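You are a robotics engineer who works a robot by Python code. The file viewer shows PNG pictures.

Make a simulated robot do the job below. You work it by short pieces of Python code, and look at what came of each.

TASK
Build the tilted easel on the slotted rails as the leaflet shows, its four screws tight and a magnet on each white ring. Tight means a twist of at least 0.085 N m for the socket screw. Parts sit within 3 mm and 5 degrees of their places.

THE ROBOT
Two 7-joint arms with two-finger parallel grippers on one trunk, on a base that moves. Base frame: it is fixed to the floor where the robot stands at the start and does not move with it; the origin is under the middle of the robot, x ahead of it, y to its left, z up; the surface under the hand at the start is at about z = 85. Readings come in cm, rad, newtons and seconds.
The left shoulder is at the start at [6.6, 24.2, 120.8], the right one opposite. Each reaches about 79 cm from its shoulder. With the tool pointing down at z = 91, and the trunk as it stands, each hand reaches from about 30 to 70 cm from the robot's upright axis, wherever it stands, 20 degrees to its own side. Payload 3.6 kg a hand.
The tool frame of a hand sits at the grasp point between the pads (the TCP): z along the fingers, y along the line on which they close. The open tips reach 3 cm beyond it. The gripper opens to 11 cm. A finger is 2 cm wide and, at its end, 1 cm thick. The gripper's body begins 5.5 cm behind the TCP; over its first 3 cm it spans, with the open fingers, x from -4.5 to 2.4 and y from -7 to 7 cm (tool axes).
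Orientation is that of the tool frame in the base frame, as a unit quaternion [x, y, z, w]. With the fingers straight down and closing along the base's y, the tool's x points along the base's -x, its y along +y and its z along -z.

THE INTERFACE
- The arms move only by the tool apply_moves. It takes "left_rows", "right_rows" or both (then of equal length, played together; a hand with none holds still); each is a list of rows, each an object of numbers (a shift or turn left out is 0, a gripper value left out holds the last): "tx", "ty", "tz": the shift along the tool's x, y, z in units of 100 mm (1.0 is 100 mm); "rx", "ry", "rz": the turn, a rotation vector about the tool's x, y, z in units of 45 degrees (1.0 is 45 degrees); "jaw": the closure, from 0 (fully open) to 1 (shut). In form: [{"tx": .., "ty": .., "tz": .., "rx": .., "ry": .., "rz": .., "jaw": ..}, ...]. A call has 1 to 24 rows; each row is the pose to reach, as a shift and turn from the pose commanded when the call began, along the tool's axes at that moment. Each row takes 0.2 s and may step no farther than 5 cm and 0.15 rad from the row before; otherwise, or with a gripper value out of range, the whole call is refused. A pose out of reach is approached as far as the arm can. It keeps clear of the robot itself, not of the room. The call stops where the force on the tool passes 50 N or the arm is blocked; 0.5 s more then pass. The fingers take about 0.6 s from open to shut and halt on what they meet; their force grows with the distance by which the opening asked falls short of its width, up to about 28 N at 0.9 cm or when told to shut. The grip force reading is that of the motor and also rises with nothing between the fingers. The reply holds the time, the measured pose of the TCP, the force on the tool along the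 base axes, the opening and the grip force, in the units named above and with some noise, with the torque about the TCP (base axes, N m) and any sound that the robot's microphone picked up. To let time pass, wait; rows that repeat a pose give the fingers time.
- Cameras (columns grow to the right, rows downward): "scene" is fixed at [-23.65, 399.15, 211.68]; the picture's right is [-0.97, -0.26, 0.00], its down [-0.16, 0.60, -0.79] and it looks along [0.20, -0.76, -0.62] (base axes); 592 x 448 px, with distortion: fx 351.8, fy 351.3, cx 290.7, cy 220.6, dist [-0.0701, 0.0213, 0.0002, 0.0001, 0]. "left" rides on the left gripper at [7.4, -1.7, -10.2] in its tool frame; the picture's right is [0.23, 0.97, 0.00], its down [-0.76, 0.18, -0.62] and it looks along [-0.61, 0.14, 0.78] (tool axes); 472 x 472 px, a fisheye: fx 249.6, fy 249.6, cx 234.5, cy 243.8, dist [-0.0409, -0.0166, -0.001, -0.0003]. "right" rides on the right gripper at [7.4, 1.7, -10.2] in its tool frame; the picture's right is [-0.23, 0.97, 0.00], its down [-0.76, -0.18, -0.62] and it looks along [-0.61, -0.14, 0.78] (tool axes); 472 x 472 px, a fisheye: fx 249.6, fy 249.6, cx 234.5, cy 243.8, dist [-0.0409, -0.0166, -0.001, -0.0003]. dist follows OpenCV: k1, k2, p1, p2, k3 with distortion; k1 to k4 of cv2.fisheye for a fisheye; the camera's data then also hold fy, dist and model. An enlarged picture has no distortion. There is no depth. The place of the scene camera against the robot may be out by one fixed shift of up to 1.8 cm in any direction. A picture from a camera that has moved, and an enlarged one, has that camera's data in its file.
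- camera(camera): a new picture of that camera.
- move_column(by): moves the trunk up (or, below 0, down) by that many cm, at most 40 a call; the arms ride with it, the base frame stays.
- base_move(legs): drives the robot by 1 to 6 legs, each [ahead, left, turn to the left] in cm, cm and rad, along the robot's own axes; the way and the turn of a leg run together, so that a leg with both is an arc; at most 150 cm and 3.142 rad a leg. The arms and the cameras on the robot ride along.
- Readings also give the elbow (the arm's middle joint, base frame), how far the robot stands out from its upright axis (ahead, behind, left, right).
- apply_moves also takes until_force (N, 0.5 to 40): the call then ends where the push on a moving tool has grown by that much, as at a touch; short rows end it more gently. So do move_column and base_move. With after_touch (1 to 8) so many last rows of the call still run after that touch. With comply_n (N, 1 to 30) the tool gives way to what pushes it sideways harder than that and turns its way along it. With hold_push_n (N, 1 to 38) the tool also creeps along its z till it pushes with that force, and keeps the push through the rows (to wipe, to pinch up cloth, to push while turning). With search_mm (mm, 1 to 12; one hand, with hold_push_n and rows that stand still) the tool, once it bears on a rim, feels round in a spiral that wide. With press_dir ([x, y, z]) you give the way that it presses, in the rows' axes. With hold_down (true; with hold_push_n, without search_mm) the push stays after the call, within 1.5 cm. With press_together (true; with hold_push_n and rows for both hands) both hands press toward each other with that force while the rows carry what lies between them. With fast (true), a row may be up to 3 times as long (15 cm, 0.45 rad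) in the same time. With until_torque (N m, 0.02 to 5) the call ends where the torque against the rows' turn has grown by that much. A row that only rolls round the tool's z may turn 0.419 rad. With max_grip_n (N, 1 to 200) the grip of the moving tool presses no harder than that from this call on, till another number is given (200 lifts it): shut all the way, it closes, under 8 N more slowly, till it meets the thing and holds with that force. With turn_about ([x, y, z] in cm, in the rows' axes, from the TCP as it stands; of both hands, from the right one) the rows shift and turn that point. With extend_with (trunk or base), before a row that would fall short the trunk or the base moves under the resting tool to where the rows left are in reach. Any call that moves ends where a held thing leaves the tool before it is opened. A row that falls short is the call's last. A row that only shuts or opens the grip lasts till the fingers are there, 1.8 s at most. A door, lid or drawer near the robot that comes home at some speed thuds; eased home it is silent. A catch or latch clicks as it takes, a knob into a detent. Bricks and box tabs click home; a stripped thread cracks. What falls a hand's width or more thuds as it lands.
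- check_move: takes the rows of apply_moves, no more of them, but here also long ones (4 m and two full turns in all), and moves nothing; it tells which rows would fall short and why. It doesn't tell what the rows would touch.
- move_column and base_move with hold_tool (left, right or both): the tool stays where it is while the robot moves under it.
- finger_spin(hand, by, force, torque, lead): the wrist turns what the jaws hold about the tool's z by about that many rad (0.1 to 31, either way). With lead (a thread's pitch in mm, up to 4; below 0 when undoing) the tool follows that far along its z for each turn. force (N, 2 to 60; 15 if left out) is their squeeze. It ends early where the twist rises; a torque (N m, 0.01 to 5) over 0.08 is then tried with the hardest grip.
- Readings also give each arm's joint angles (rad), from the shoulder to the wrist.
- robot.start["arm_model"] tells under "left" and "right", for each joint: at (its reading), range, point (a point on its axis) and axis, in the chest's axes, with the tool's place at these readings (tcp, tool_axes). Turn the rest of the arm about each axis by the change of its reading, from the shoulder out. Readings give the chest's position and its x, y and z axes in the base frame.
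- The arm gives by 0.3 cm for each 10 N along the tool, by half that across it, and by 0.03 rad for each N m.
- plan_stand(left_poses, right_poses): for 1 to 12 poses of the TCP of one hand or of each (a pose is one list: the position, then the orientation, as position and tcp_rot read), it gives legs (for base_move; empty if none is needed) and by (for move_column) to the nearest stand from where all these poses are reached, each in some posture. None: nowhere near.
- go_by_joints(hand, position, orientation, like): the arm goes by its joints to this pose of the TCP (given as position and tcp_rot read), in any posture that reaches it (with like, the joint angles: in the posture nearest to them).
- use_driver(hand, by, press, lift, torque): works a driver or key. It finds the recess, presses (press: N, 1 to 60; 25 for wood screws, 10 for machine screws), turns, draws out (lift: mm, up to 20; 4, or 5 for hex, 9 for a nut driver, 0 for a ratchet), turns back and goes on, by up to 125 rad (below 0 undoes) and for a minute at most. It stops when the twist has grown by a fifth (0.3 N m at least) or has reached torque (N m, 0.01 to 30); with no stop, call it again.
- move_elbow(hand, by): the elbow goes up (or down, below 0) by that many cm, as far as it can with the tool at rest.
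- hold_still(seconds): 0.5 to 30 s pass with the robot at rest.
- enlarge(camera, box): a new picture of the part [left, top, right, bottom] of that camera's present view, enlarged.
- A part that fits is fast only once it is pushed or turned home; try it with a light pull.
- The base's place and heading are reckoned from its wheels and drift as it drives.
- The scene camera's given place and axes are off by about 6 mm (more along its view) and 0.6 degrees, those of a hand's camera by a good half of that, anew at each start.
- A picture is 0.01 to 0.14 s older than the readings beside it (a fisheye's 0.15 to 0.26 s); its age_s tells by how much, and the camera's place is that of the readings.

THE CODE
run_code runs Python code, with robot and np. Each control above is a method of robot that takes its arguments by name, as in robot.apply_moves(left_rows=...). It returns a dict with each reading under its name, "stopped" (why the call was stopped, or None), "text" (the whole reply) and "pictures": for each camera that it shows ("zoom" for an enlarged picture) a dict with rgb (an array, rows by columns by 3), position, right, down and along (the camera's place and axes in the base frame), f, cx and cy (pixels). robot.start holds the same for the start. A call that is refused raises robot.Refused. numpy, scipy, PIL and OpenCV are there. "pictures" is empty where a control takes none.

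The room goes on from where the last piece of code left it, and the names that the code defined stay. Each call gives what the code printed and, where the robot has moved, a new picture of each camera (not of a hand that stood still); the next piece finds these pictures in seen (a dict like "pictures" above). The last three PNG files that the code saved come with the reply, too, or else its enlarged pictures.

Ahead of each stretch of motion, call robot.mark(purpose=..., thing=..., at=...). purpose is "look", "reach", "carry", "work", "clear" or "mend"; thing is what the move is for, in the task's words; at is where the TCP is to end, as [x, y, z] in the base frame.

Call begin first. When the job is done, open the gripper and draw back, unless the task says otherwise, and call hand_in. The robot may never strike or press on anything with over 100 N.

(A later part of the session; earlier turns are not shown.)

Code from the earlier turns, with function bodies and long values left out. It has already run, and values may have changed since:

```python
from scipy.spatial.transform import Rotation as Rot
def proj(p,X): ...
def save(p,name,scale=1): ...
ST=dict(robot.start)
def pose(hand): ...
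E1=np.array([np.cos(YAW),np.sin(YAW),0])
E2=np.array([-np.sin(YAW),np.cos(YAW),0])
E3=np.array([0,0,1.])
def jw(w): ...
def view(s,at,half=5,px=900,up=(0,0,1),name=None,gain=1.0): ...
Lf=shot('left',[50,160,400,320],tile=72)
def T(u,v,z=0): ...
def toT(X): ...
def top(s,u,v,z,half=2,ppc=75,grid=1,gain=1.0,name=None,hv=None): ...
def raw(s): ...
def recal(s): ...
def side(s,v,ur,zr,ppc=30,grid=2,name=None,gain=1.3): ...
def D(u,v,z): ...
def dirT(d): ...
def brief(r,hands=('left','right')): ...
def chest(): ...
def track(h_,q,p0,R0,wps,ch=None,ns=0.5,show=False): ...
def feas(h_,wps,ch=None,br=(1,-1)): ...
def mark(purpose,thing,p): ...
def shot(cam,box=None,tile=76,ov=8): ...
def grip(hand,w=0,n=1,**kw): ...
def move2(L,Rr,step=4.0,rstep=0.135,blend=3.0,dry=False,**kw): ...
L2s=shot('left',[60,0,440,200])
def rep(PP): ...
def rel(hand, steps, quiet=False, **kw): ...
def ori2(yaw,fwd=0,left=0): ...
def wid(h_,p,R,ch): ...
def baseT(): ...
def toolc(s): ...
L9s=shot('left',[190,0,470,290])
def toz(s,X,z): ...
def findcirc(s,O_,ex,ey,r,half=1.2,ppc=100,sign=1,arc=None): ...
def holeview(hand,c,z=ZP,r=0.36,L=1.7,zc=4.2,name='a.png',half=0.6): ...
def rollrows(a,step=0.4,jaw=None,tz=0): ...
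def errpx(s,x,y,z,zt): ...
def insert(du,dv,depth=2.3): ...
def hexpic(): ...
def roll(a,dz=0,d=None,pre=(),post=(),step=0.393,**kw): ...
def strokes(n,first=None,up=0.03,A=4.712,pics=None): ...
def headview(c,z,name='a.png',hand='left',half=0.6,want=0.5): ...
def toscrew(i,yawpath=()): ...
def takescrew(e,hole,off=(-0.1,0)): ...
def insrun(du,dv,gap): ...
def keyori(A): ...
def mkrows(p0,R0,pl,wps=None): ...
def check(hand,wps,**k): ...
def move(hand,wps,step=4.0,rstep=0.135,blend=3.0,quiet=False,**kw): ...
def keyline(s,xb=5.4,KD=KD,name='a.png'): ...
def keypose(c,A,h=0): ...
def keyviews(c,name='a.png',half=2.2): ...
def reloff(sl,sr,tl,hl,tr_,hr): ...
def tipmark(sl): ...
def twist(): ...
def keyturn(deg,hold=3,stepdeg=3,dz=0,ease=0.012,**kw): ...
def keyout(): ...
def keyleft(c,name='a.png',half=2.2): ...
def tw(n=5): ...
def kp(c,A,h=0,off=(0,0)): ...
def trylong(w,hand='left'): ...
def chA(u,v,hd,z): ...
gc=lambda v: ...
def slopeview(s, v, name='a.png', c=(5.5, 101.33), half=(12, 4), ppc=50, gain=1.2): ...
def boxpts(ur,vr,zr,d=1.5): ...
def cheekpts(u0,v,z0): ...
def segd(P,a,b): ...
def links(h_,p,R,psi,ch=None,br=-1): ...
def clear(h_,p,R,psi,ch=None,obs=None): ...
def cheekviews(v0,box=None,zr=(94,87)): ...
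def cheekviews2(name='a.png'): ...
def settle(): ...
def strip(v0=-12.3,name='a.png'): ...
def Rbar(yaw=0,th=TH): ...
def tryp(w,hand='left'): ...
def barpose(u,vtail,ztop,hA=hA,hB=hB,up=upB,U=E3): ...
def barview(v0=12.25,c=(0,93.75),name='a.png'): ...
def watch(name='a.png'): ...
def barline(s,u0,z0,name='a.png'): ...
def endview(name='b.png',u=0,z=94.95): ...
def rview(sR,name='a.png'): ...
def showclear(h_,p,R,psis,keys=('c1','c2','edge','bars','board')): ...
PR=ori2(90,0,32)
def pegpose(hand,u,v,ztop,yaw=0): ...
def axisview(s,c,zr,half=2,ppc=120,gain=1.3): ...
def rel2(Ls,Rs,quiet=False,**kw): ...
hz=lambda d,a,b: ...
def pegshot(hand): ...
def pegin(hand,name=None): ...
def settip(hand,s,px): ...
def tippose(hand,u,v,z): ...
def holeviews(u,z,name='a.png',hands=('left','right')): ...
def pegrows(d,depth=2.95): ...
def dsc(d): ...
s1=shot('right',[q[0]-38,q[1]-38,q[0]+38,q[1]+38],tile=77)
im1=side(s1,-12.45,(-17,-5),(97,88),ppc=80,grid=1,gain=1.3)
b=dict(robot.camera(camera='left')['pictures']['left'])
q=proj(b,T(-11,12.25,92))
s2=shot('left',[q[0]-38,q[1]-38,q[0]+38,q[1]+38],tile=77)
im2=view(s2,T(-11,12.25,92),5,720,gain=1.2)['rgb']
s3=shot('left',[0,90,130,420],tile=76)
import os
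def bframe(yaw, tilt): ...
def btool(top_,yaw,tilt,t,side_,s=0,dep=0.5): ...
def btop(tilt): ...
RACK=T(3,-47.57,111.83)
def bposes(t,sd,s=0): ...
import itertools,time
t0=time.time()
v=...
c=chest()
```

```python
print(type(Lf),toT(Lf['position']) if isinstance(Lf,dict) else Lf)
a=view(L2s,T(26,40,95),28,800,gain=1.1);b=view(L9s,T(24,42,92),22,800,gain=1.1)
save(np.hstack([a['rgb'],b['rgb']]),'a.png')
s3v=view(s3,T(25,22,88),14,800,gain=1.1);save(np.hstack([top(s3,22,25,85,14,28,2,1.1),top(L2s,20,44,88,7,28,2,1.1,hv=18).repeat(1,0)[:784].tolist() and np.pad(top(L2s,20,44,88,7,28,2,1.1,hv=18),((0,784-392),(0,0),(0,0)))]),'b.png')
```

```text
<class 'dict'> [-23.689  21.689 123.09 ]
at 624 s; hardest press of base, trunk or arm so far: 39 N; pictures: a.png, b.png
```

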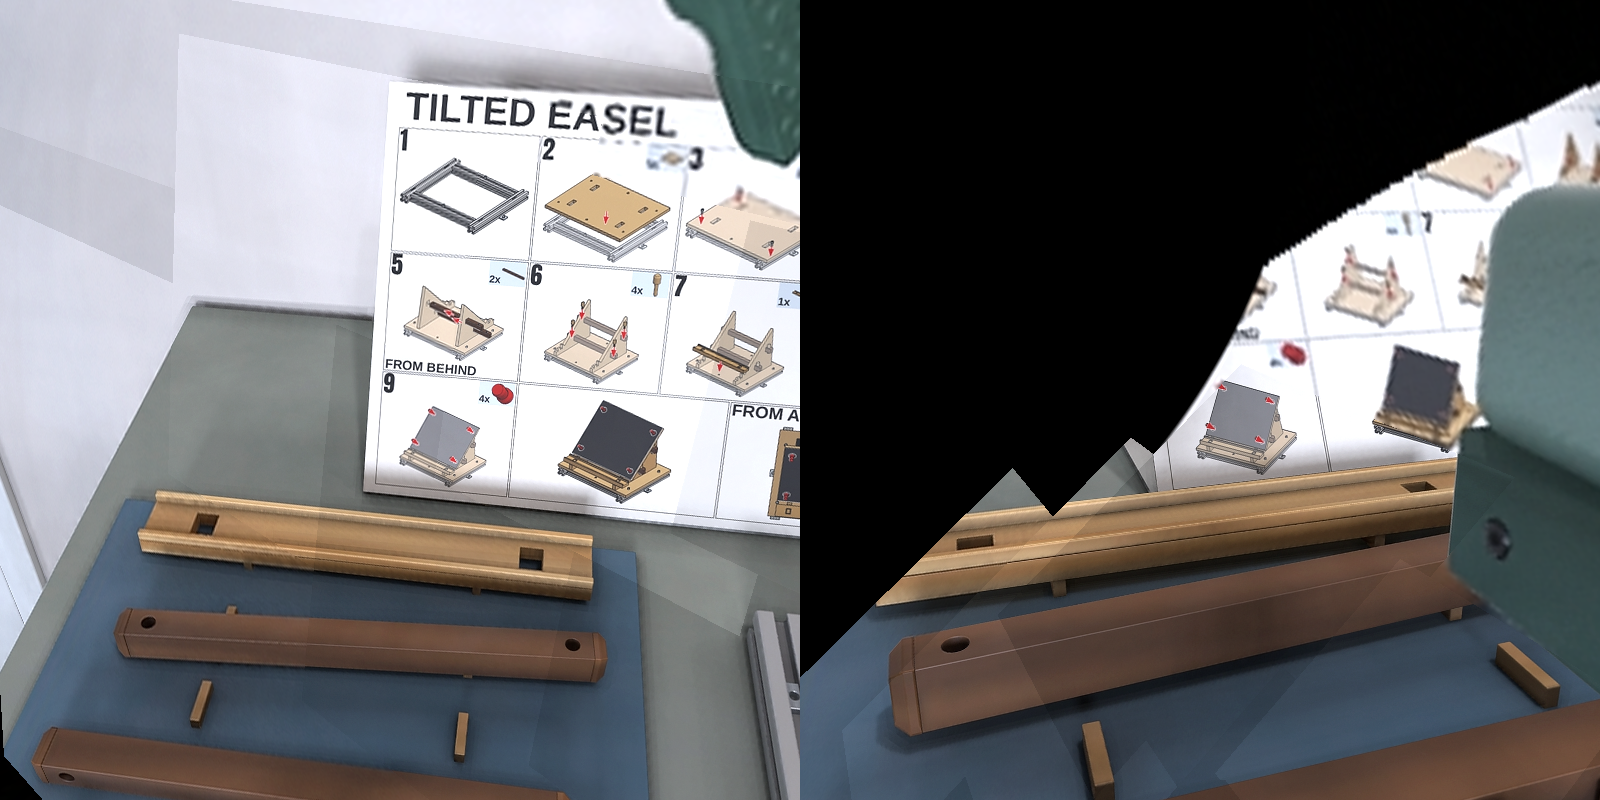

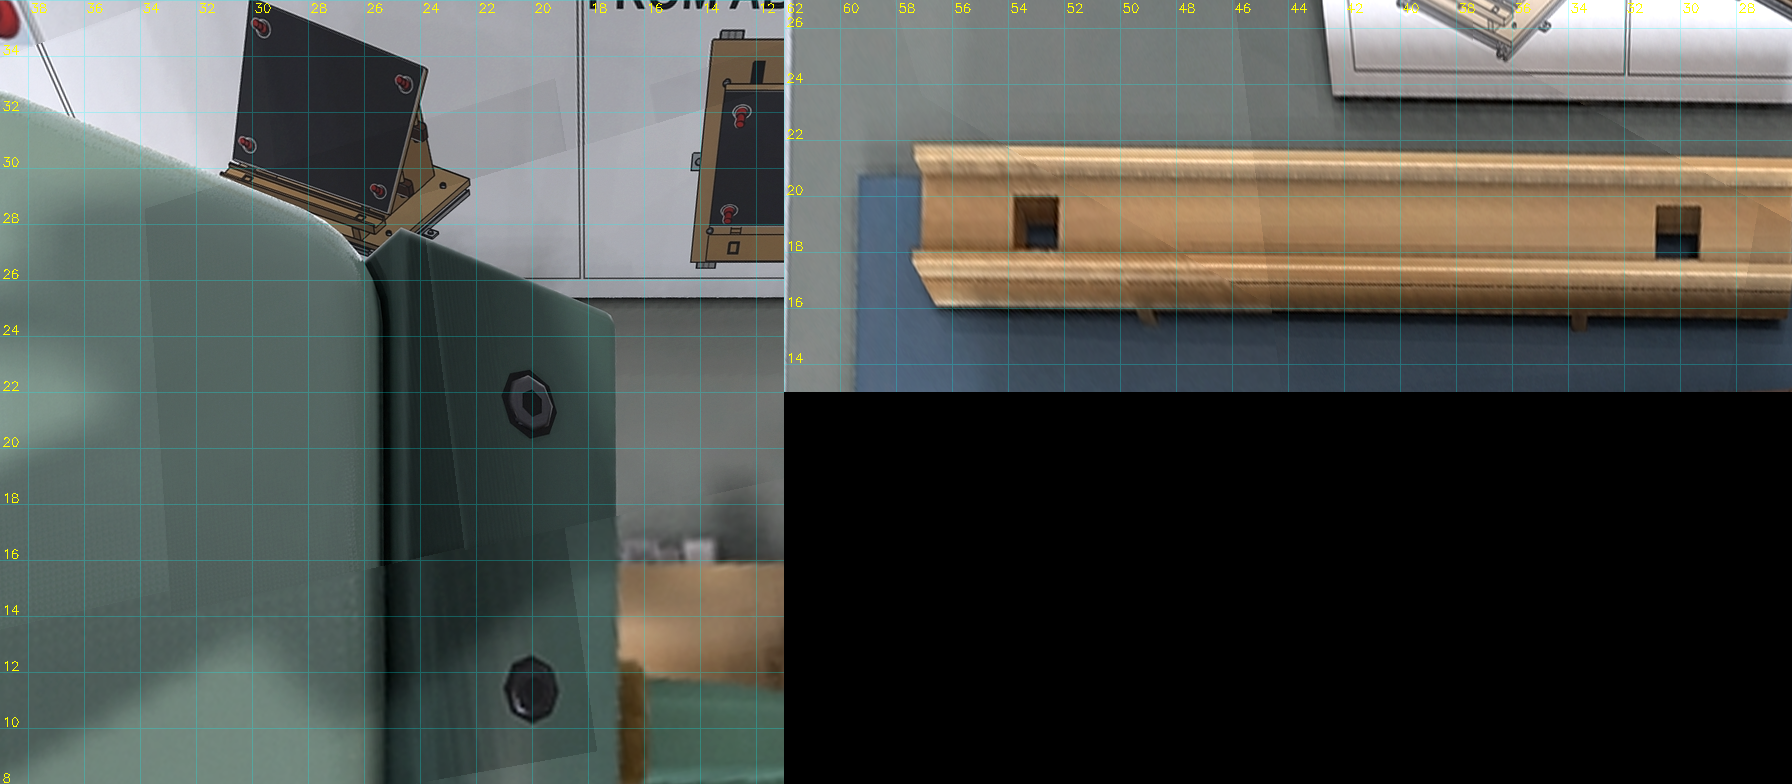

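```python
pL0,RL0=pose('left');pR0,RR0=pose('right')
RLg=ori2(270,0,0)
WL=[(pL0+D(0,3.5,3),RL0,jw(2.7)),(T(8,24,110),ori2(110,0,-40),jw(3.5)),(T(10,33,109),ori2(170,0,-20),jw(5)),(T(14,42,104),ori2(230,0,-5),jw(6.5)),(T(19,46.5,95.5),RLg,jw(6.5))]
WR=[(pR0+D(0,-2.5,3.5),RR0,jw(2.7)),(T(3,-20,110),RR0,jw(2.7)),(T(-11,-22,107),PR,jw(2.7))]
tryp(WL,'left');tryp(WR,'right')
for h_,W in(('left',WL),('right',WR)):
    print(track(h_,np.array(ST[h_+'_joint angles']),*pose(h_),W,show=True)[:2])
showclear('right',*WR[-1][:2],[40,60,80,100])
```

```text
27 left hand would fall short: row 7, 8, 9, 10, 11, 12, 13, 14, 15, 16, 17, 18, 19, 20, 21, 22, 23, 24 (row 7: joint 3, 5, 7 at its end (1 is at the shoulder); short by 0.4 cm and 0.052 rad; another posture of the arm reaches the last pose; with extend_with the r ('AT', array([  8.865,  27.893, 109.567]), array([ 0.046, -0.521, -0.853]))
7 every row is in reach 
0.5 [ 1.24  0.78 -1.13  1.8   2.04 -1.16  2.9 ] e 0.000 elb [ -9.  55. 114.]
1.2 [ 1.42  0.88 -1.3   1.82  2.17 -1.12  2.91] e 0.000 elb [ -9.  58. 119.]
2.1 [ 2.13  0.89 -2.13  1.79  2.55 -0.93  2.96] e 0.000 elb [-10.  58. 131.]
3.0 [ 2.17  0.93 -2.54  1.63  2.83 -0.71  2.97] e 0.541 elb [-12.  60. 131.]
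4.0 [ 1.85  1.16 -2.54  1.99  2.83  0.53  2.97] e 0.944 elb [-16.  64. 123.]
5.0 [ 1.8   1.21 -2.54  2.2   2.83  1.27  2.97] e 0.982 elb [-17.  65. 122.]
(np.float64(0.9823732162877914), np.float64(0.029999999999999805))
0.5 [ 1.47  0.75 -1.2   1.25  2.49 -1.9  -0.62] e 0.000 elb [-21. -32. 119.]
1.4 [ 1.47  0.82 -1.13  1.3   2.55 -2.   -0.56] e 0.000 elb [-23. -33. 120.]
2.1 [ 1.41  0.94 -1.07  1.45  2.57 -2.01 -0.53] e 0.000 elb [-26. -35. 119.]
3.0 [ 1.11  1.36 -0.93  1.93  2.57 -1.78 -0.64] e 0.000 elb [-39. -40. 120.]
(np.float64(0.00026857225549081976), np.float64(0.2893678993359048))
   40 [-35. -34. 106.] -0.03 {'c1': 41.6, 'c2': 23.1, 'edge': 46.6, 'bars': 23.8, 'board': 16.7}
   60 [-37. -38. 113.] 0.26 {'c1': 41.6, 'c2': 23.1, 'edge': 47.8, 'bars': 23.8, 'board': 16.9}
   80 [-39. -40. 120.] 0.29 {'c1': 41.6, 'c2': 23.1, 'edge': 47.9, 'bars': 23.8, 'board': 17.7}
   100 [-39. -39. 128.] 0.1 {'c1': 41.6, 'c2': 23.1, 'edge': 47.9, 'bars': 23.8, 'board': 18.5}
at 624 s; hardest press of base, trunk or arm so far: 39 N; pictures: scene
```

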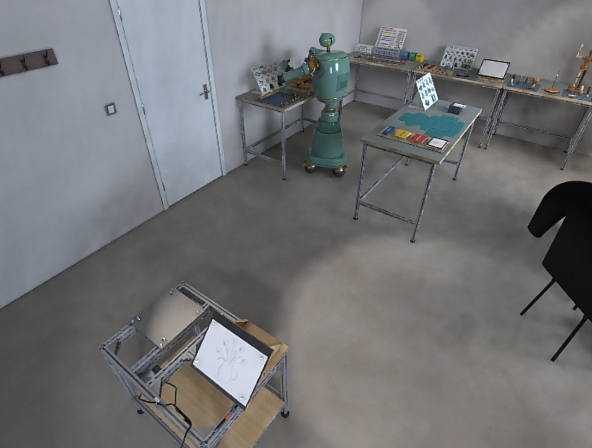

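```python
RLg=ori2(-90,0,0)
WL=[(pL0+D(0,3.5,3),RL0,jw(2.7)),(T(8,24,110),ori2(70,0,-40),jw(3.5)),(T(11,33,108),ori2(10,0,-20),jw(5)),(T(16,42,103),ori2(-50,0,-5),jw(6.5)),(T(19,46.5,95.5),RLg,jw(6.5))]
tryp(WL,'left')
print(track('left',np.array(ST['left_joint angles']),*pose('left'),WL,show=True)[:2])
```

```text
27 every row is in reach 
0.5 [ 1.24  0.78 -1.13  1.8   2.04 -1.16  2.9 ] e 0.000 elb [ -9.  55. 114.]
1.2 [ 1.38  0.87 -1.24  1.82  2.17 -1.16  2.78] e 0.001 elb [ -9.  57. 118.]
2.1 [ 1.58  0.94 -1.39  1.77  2.31 -1.33  2.43] e 0.000 elb [-10.  59. 122.]
3.0 [ 1.5   0.93 -1.24  1.63  2.28 -1.83  1.58] e 0.000 elb [-10.  59. 120.]
4.0 [ 1.36  0.86 -1.11  1.36  2.11 -2.09  0.45] e 0.000 elb [ -9.  57. 118.]
5.0 [ 1.21  0.76 -0.98  1.1   1.82 -2.   -0.52] e 0.000 elb [ -9.  55. 114.]
(np.float64(0.0007632646239647056), np.float64(0.10264328152348767))
at 624 s; hardest press of base, trunk or arm so far: 39 N; pictures: scene
```

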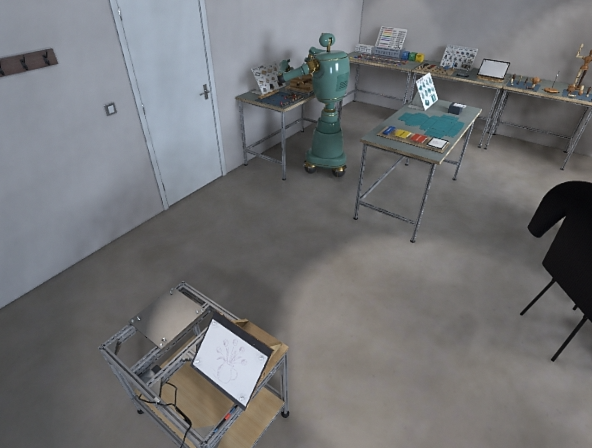

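```python
mark('reach','ledge',WL[-1][0])
r=move2(WL,WR)
settle()
sL=shot('left',[120,0,360,290],tile=76);sL['tcp']=toolc(sL);print(toT(sL['tcp'][0]),toT(sL['position']))
save(top(sL,19,50,88,5,60,1,1.2,hv=11),'a.png')
save(view(sL,T(19,52,88),8,1000,up=E1,gain=1.2),'b.png')
```

```text
left T [19.172 46.553 95.36 ] z [-0.003 -0.005 -1.   ] y [ 1.    -0.003 -0.003] F [0.4 0.  0.1] M [0.01 0.01 0.02] w 6.44 g 0.1
   elbow [ -8.8  51.8 110. ] q [1.044, 0.618, -0.539, 1.08, 1.635, -2.26, -0.494]
right T [-10.96  -22.026 106.86 ] z [-0.001  0.527 -0.85 ] y [-1.     0.001  0.001] F [-0.2 -0.8 -0.4] M [0. 0. 0.] w 2.73 g 0.1
   elbow [-38.6 -39.6 121.5] q [1.335, 1.388, -1.203, 1.936, 2.566, -1.709, -0.702]
t 630.7 stopped: None chest [32.37, 29.87, 123.59] base [29.11, 31.78, -0.525]
  | left joints allow a turn about the tool's z of: [2.443, -3.491]
  | right joints allow a turn about the tool's z of: [3.84, -2.269]
  | hardest press of base, trunk or arm so far: 39 N
[19.175 46.47  95.352] [ 17.14   54.232 105.865]
at 631 s; hardest press of base, trunk or arm so far: 39 N; pictures: scene, right, left, a.png, b.png
```

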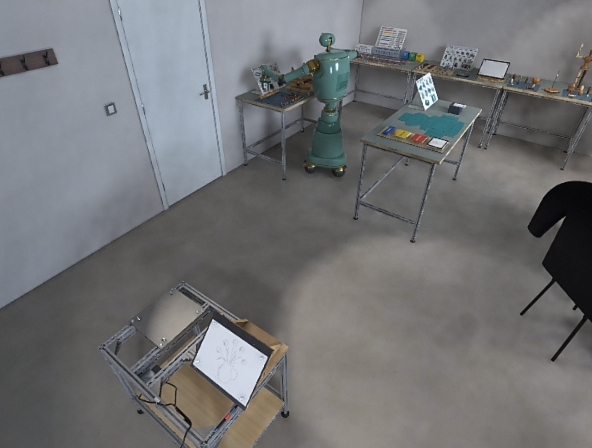

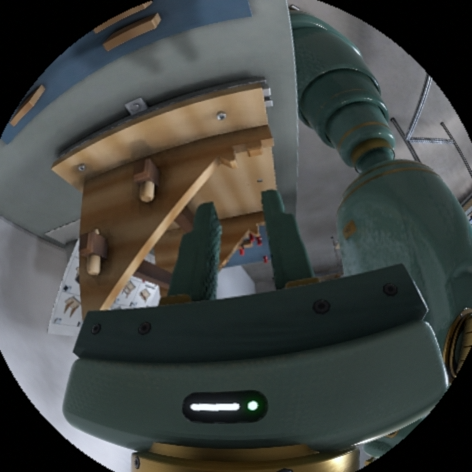

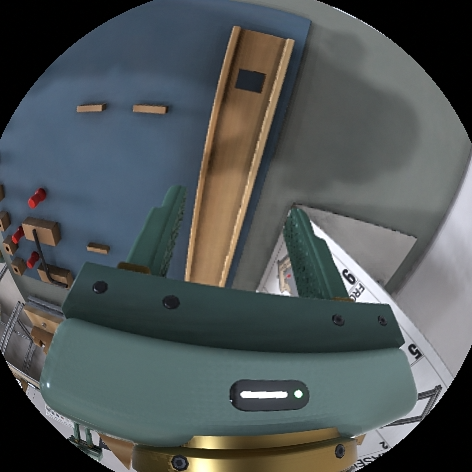

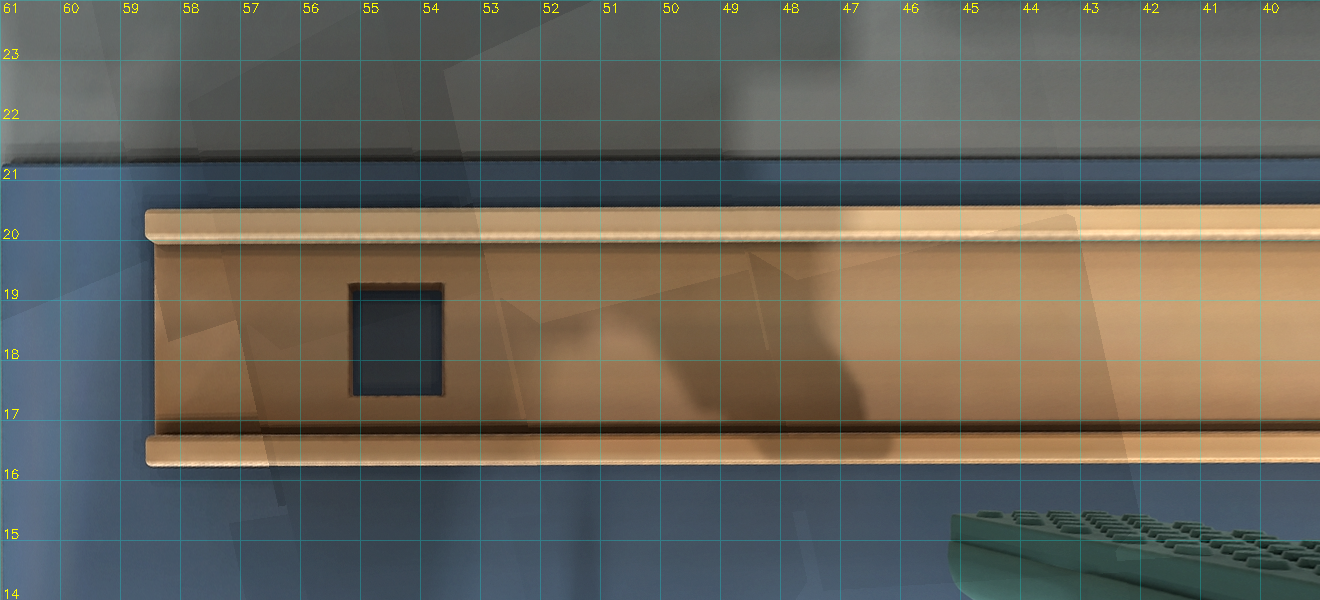

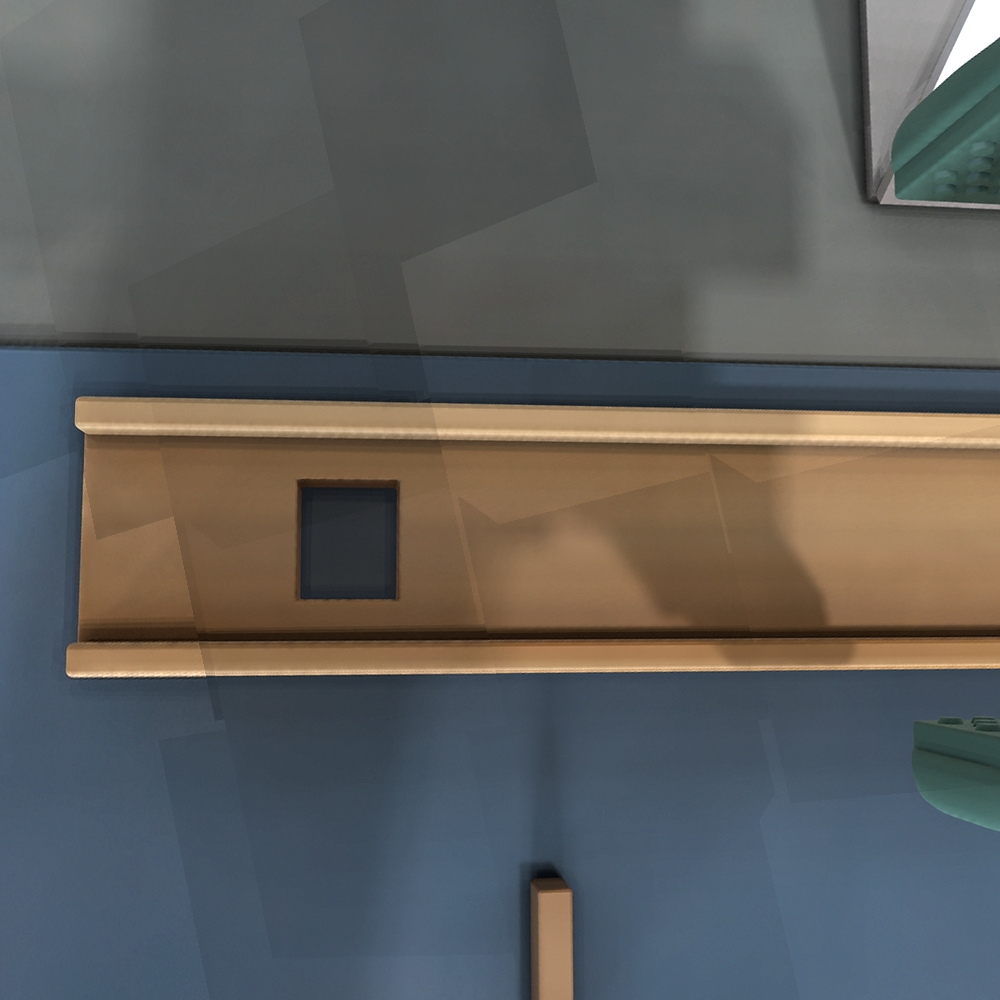

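```python
d=T(18.38,46.7,89.35)-sL['tcp'][0];print(dirT(d));rv=E3*np.radians(0.3)
mark('reach','ledge',pose('left')[0]+d)
r=rel('left',[(d*np.array([0.7,0.7,0.3]),rv,jw(6.2)),(d*np.array([1,1,0.65]),rv,jw(5.8)),(d*np.array([1,1,0.92]),rv,jw(5.6)),(d,rv,jw(5.6))],until_force=6)
if not r['stopped']:
    grip('left',0)
settle()
sL=shot('left',[170,0,330,270],tile=76);sL['tcp']=toolc(sL);print(toT(sL['tcp'][0]),toT(sL['position']))
save(top(sL,18.4,51,87.7,3.5,90,1,1.2,hv=8),'a.png')
```

```text
[-0.795  0.23  -6.002]
left T [18.398 46.763 89.41 ] z [-0.005 -0.007 -1.   ] y [ 1.    -0.003 -0.005] F [ 0.8  0.4 -0.4] M [ 0.01 -0.02  0.04] w 5.59 g 0.0
   elbow [-10.3  52.  107.6] q [0.948, 0.599, -0.541, 1.037, 1.491, -2.063, -0.63]
t 634.0 stopped: None chest [32.36, 29.88, 123.59] base [29.11, 31.78, -0.525]
  | left joints allow a turn about the tool's z of: [2.269, -3.665]
  | hardest press of base, trunk or arm so far: 39 N
left T [18.26  46.646 89.45 ] z [-0.004 -0.002 -1.   ] y [ 1.     0.005 -0.004] F [-0.3 -0.   1.1] M [-0.01 -0.01  0.02] w 4.15 g 28.1
   elbow [-10.   51.8 107.6] q [0.949, 0.597, -0.541, 1.031, 1.489, -2.063, -0.627]
t 634.6 stopped: None chest [32.35, 29.87, 123.59] base [29.11, 31.78, -0.525]
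  | left joints allow a turn about the tool's z of: [2.269, -3.665]
  | hardest press of base, trunk or arm so far: 39 N
[18.348 46.62  89.363] [16.318 54.368 99.887]
at 635 s; hardest press of base, trunk or arm so far: 39 N; pictures: scene, left, a.png
```

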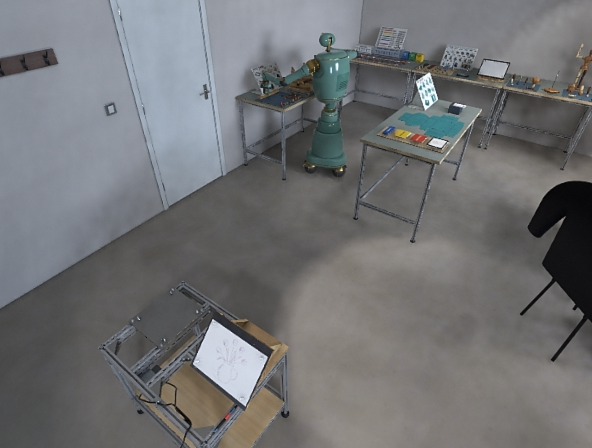

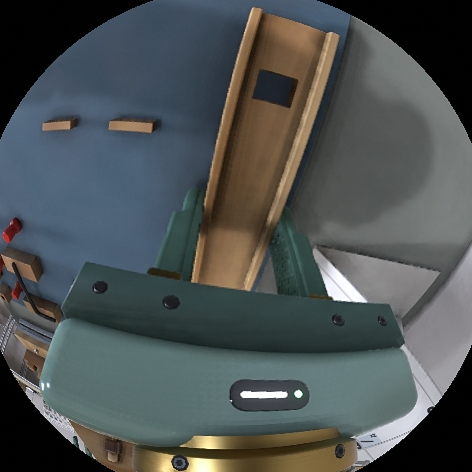

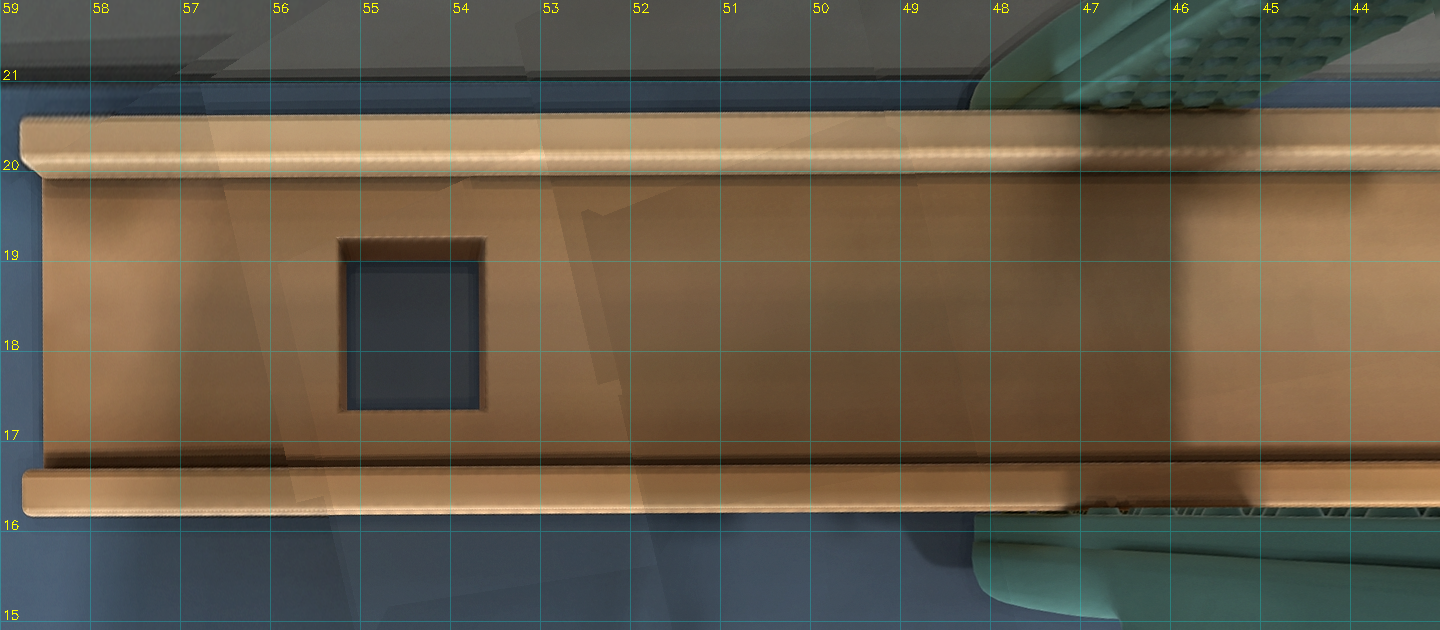

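```python
p,R=sL['tcp'];LH=R.inv().apply(T(18.25,54.42,88.0)-p);LR=R.inv()*Rot.from_rotvec(E3*0.0055);print(LH)
def ledgepose(u,v,zb,yaw=0):
    Rl=Rot.from_rotvec(E3*yaw);R=Rl*LR.inv();return T(u,v,zb+1.1)-R.apply(LH),R
ph,Rh=ledgepose(-12.75,11.4,94.2);print(toT(ph))
p0,R0=pose('left')
W=[(p0+E3*2.5,R0),(T(16,46.6,97),R0),(T(-4,42,103),Rh),(T(-14,22,102.5),Rh),(ph+D(-0.8,2,2.5),Rh),(ph,Rh)]
tryp(W,'left');print(track('left',np.array(ST['left_joint angles']),p0,R0,W,show=True)[:2])
showclear('left',ph,Rh,[40,60,80,100,120])
```

```text
[ 7.805 -0.045  1.339]
[-12.695   3.599  96.663]
19 every row is in reach 
0.9 [ 0.96  0.62 -0.53  1.1   1.56 -2.15 -0.55] e 0.000 elb [-10.  52. 108.]
1.7 [ 0.96  0.69 -0.55  1.25  1.73 -2.3  -0.38] e 0.000 elb [-11.  54. 109.]
2.1 [ 0.96  0.82 -0.63  1.45  1.91 -2.34 -0.2 ] e 0.000 elb [-12.  57. 110.]
3.0 [ 0.94  1.21 -0.79  2.3   2.24 -2.23  0.36] e 0.000 elb [-19.  65. 116.]
4.1 [ 1.35  0.49 -1.37  2.37  2.22 -2.26  1.24] e 0.000 elb [ -5.  47. 115.]
5.5 [ 1.27  0.03 -1.43  1.85  2.02 -2.25  1.16] e 0.000 elb [ -6.  32. 111.]
6.0 [ 1.24 -0.   -1.43  1.79  1.97 -2.23  1.11] e 0.000 elb [ -6.  31. 111.]
(np.float64(0.00035498538321978234), np.float64(0.053796448610658576))
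   40 [-13.  29. 102.] -1.0 {'c1': 14.6, 'c2': 19.2, 'edge': 18.2, 'bars': 15.8, 'board': 50.6}
   60 [ -8.  31. 107.] 0.37 {'c1': 14.6, 'c2': 19.2, 'edge': 22.8, 'bars': 15.8, 'board': 50.6}
   80 [ -5.  32. 114.] 0.41 {'c1': 14.6, 'c2': 19.2, 'edge': 22.8, 'bars': 15.8, 'board': 50.6}
   100 [ -4.  31. 121.] 0.39 {'c1': 14.6, 'c2': 19.2, 'edge': 22.8, 'bars': 15.8, 'board': 50.6}
   120 [ -5.  29. 128.] 0.31 {'c1': 14.6, 'c2': 19.2, 'edge': 22.8, 'bars': 15.8, 'board': 50.6}
at 635 s; hardest press of base, trunk or arm so far: 39 N; pictures: scene
```

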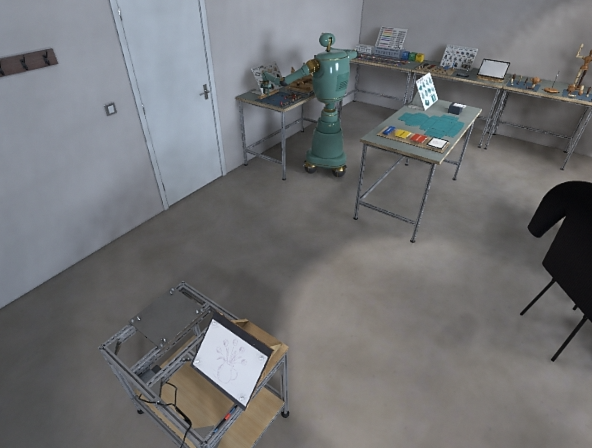

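```python
mark('carry','ledge',ph)
r=move('left',W)
settle()
sL=shot('left',[170,0,330,270],tile=76);sL['tcp']=toolc(sL);p,R=sL['tcp'];hc=toT(p+R.apply(LH));print(toT(p),toT(sL['position']),'hole',hc)
save(np.vstack([top(sL,-12.6,8.5,93.05,3.5,90,1,1.3,hv=8),top(sL,-12.6,8.5,hc[2],3.5,90,1,1.3,hv=8)]),'a.png')
b=dict(robot.camera(camera='right')['pictures']['right']);b['cam']='right';raw(b);recal(b);q=proj(b,T(-12.6,-12,93.5));print(q)
sR=shot('right',[q[0]-72,q[1]-72,q[0]+72,q[1]+72],tile=76);save(view(sR,T(-12.6,-12,93.5),6,1100,gain=1.3),'b.png')
```

```text
left T [-12.783   3.792  96.72 ] z [-0.002 -0.003 -1.   ] y [ 1.    -0.005 -0.002] F [ 0.1  0.3 -0.2] M [ 0.03  0.   -0.02] w 4.15 g 27.9
   elbow [ -7.6  31.2 107.6] q [1.143, -0.017, -1.342, 1.803, 2.002, -2.417, 1.19]
t 639.4 stopped: None chest [32.38, 29.9, 123.4] base [29.11, 31.78, -0.525]
  | left joints allow a turn about the tool's z of: [4.363, -2.094]
  | hardest press of base, trunk or arm so far: 39 N
[-12.726   3.899  96.641] [-14.723  11.655 107.166] hole [-12.762  11.701  95.284]
[254.764 155.637]
at 640 s; hardest press of base, trunk or arm so far: 39 N; pictures: scene, left, a.png, b.png
```

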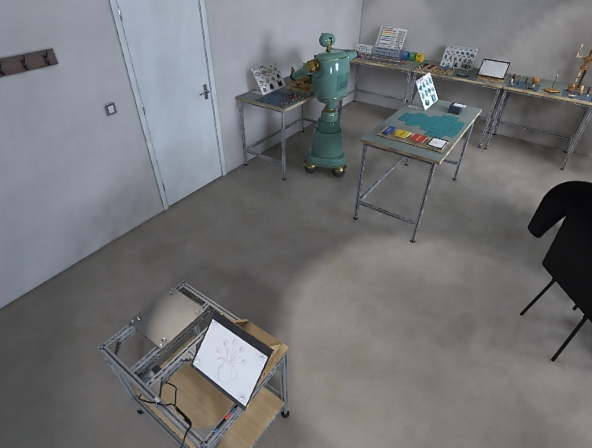

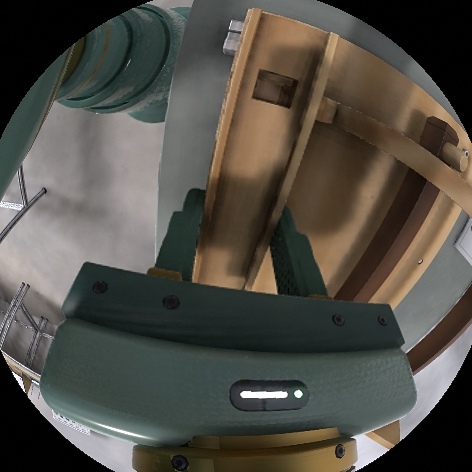

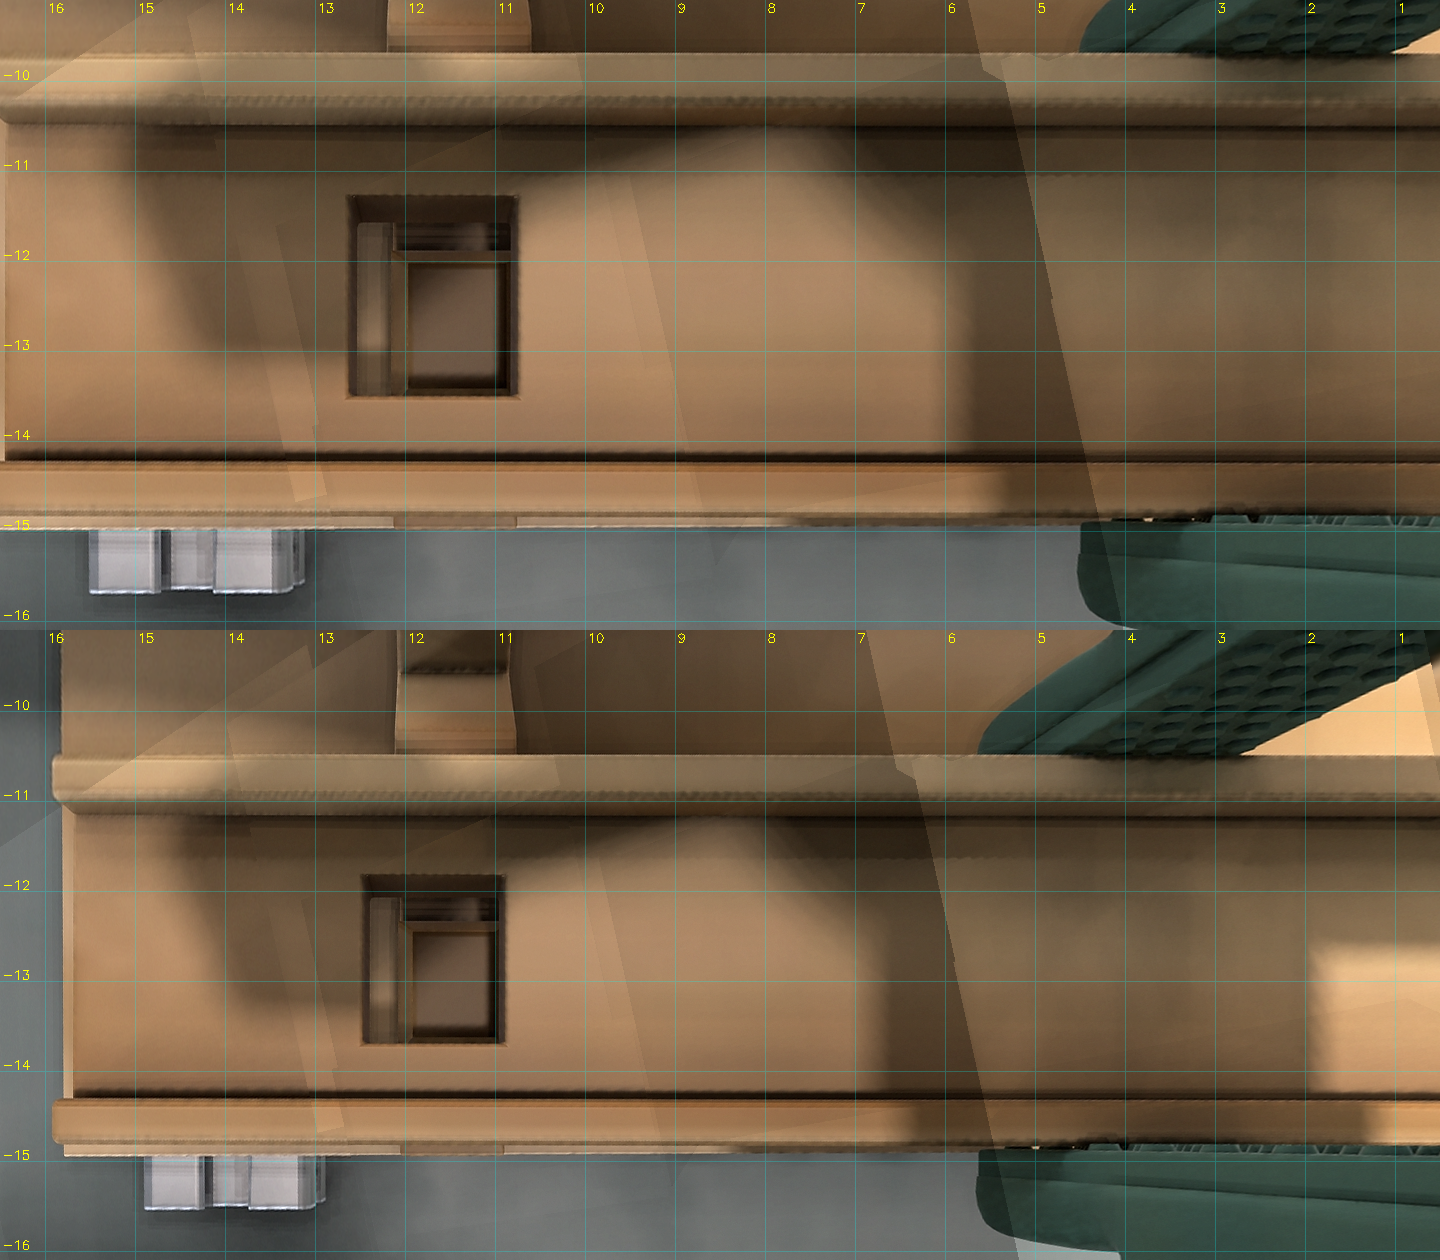

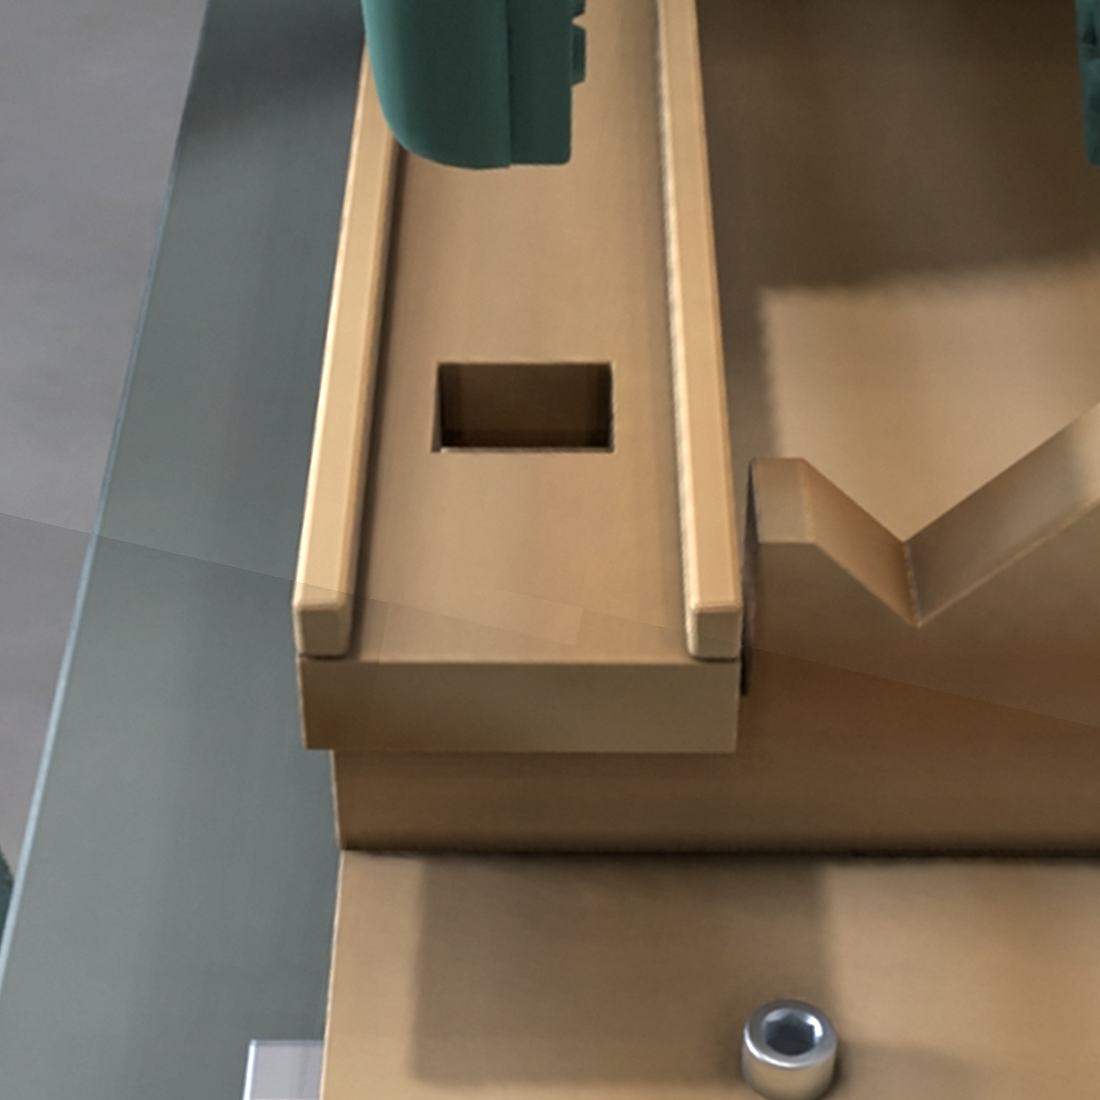

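```python
print(toT(sR['position']))
save(np.vstack([side(sR,-12.3,(-17,-7),(95,88.5),ppc=100,grid=0.5),side(sR,-15.35,(-17,-7),(97.5,92.5),ppc=100,grid=0.5)]),'a.png')
```

```text
[-12.543 -33.936 111.513]
at 640 s; hardest press of base, trunk or arm so far: 39 N; pictures: a.png
```

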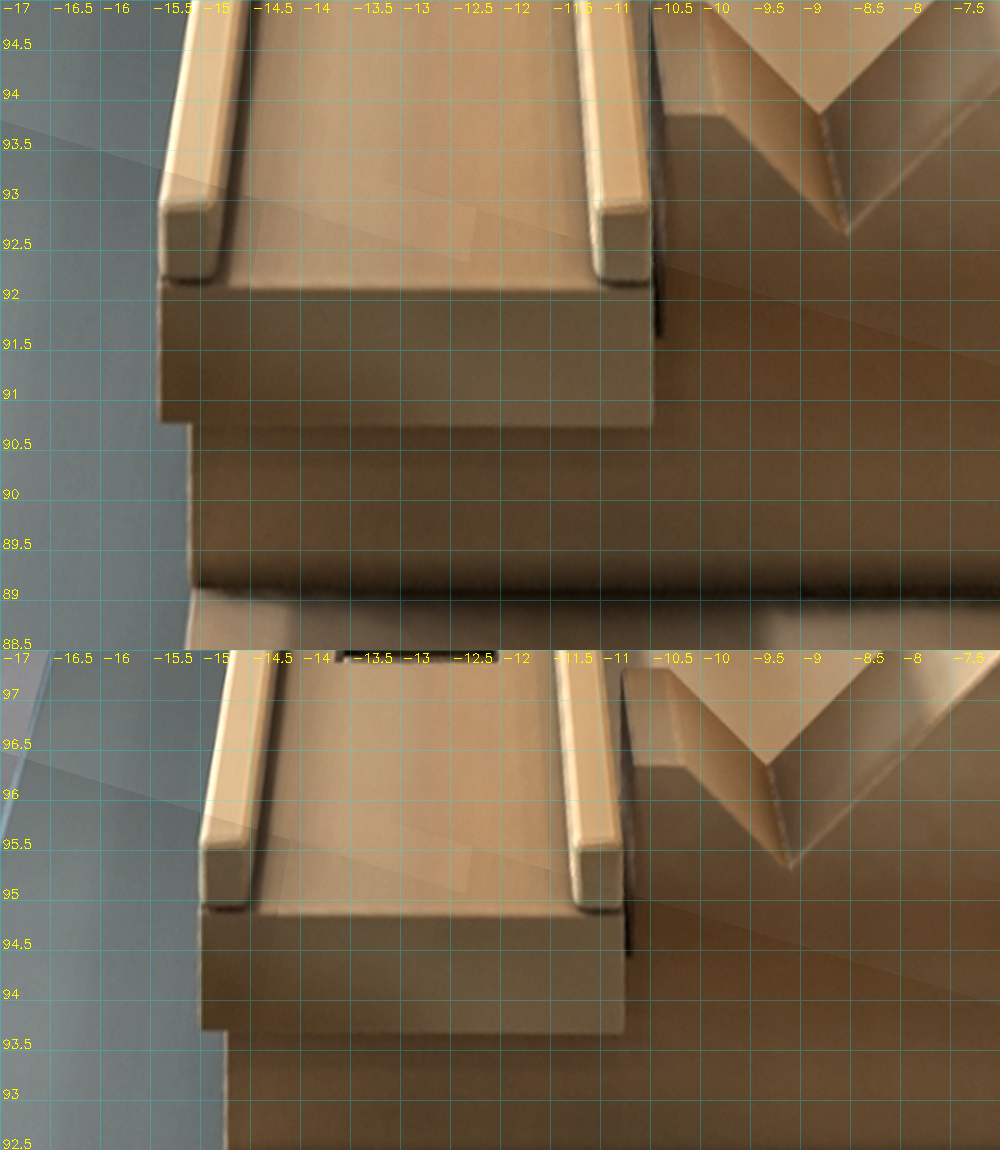

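```python
h=D(0.07,-0.21,0)
mark('carry','ledge',pose('left')[0]+h-E3*2.4)
r=rel('left',[(h-E3*0.4,),(h-E3*0.8,),(h-E3*1.2,),(h-E3*1.7,),(h-E3*2.1,),(h-E3*2.4,),(h-E3*2.6,)],until_force=4)
settle();brief(None,('left',))
sL=shot('left',[170,0,330,270],tile=76);sL['tcp']=toolc(sL);p,R=sL['tcp'];hc=toT(p+R.apply(LH));print(toT(p),'hole',hc)
sR=shot('right',[q[0]-72,q[1]-72,q[0]+72,q[1]+72],tile=76)
save(np.hstack([view(sL,T(-12.6,11.5,93),4.5,800,up=E1,gain=1.3)['rgb'],view(sR,T(-12.6,-12,92.5),5,800,gain=1.3)['rgb']]),'a.png')
```

```text
left T [-12.688   3.486  94.63 ] z [-0.006 -0.001 -1.   ] y [ 1.    -0.003 -0.006] F [-0.8  1.  -1.2] M [0.03 0.04 0.09] w 4.15 g 28.0
   elbow [ -8.9  31.2 106. ] q [1.068, -0.026, -1.328, 1.768, 1.92, -2.424, 1.141]
t 641.7 stopped: stopped in row 7 (left hand): the force on the tool changed by as much as was asked; the commanded pose now lies on the row's line, as far along as the tool got chest [32.36, 29.9, 123.37] base [29.11, 31.78, -0.525]
  | left joints allow a turn about the tool's z of: [4.363, -2.094]
  | hardest press of base, trunk or arm so far: 39 N
  | stopped in row 7 (left hand): the force on the tool changed by as much as was asked; the commanded pose now lies on the row's line, as far along as the tool got
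left T [-12.685   3.476  94.63 ] z [-0.006 -0.001 -1.   ] y [ 1.    -0.003 -0.006] F [-1.4  0.2 -1.3] M [0.01 0.06 0.12] w 4.15 g 28.3
   elbow [ -8.9  31.2 106. ] q [1.068, -0.026, -1.328, 1.768, 1.92, -2.424, 1.141]
[-12.657   3.392  94.575] hole [-12.699  11.194  93.221]
at 642 s; hardest press of base, trunk or arm so far: 39 N; pictures: scene, left, a.png
```

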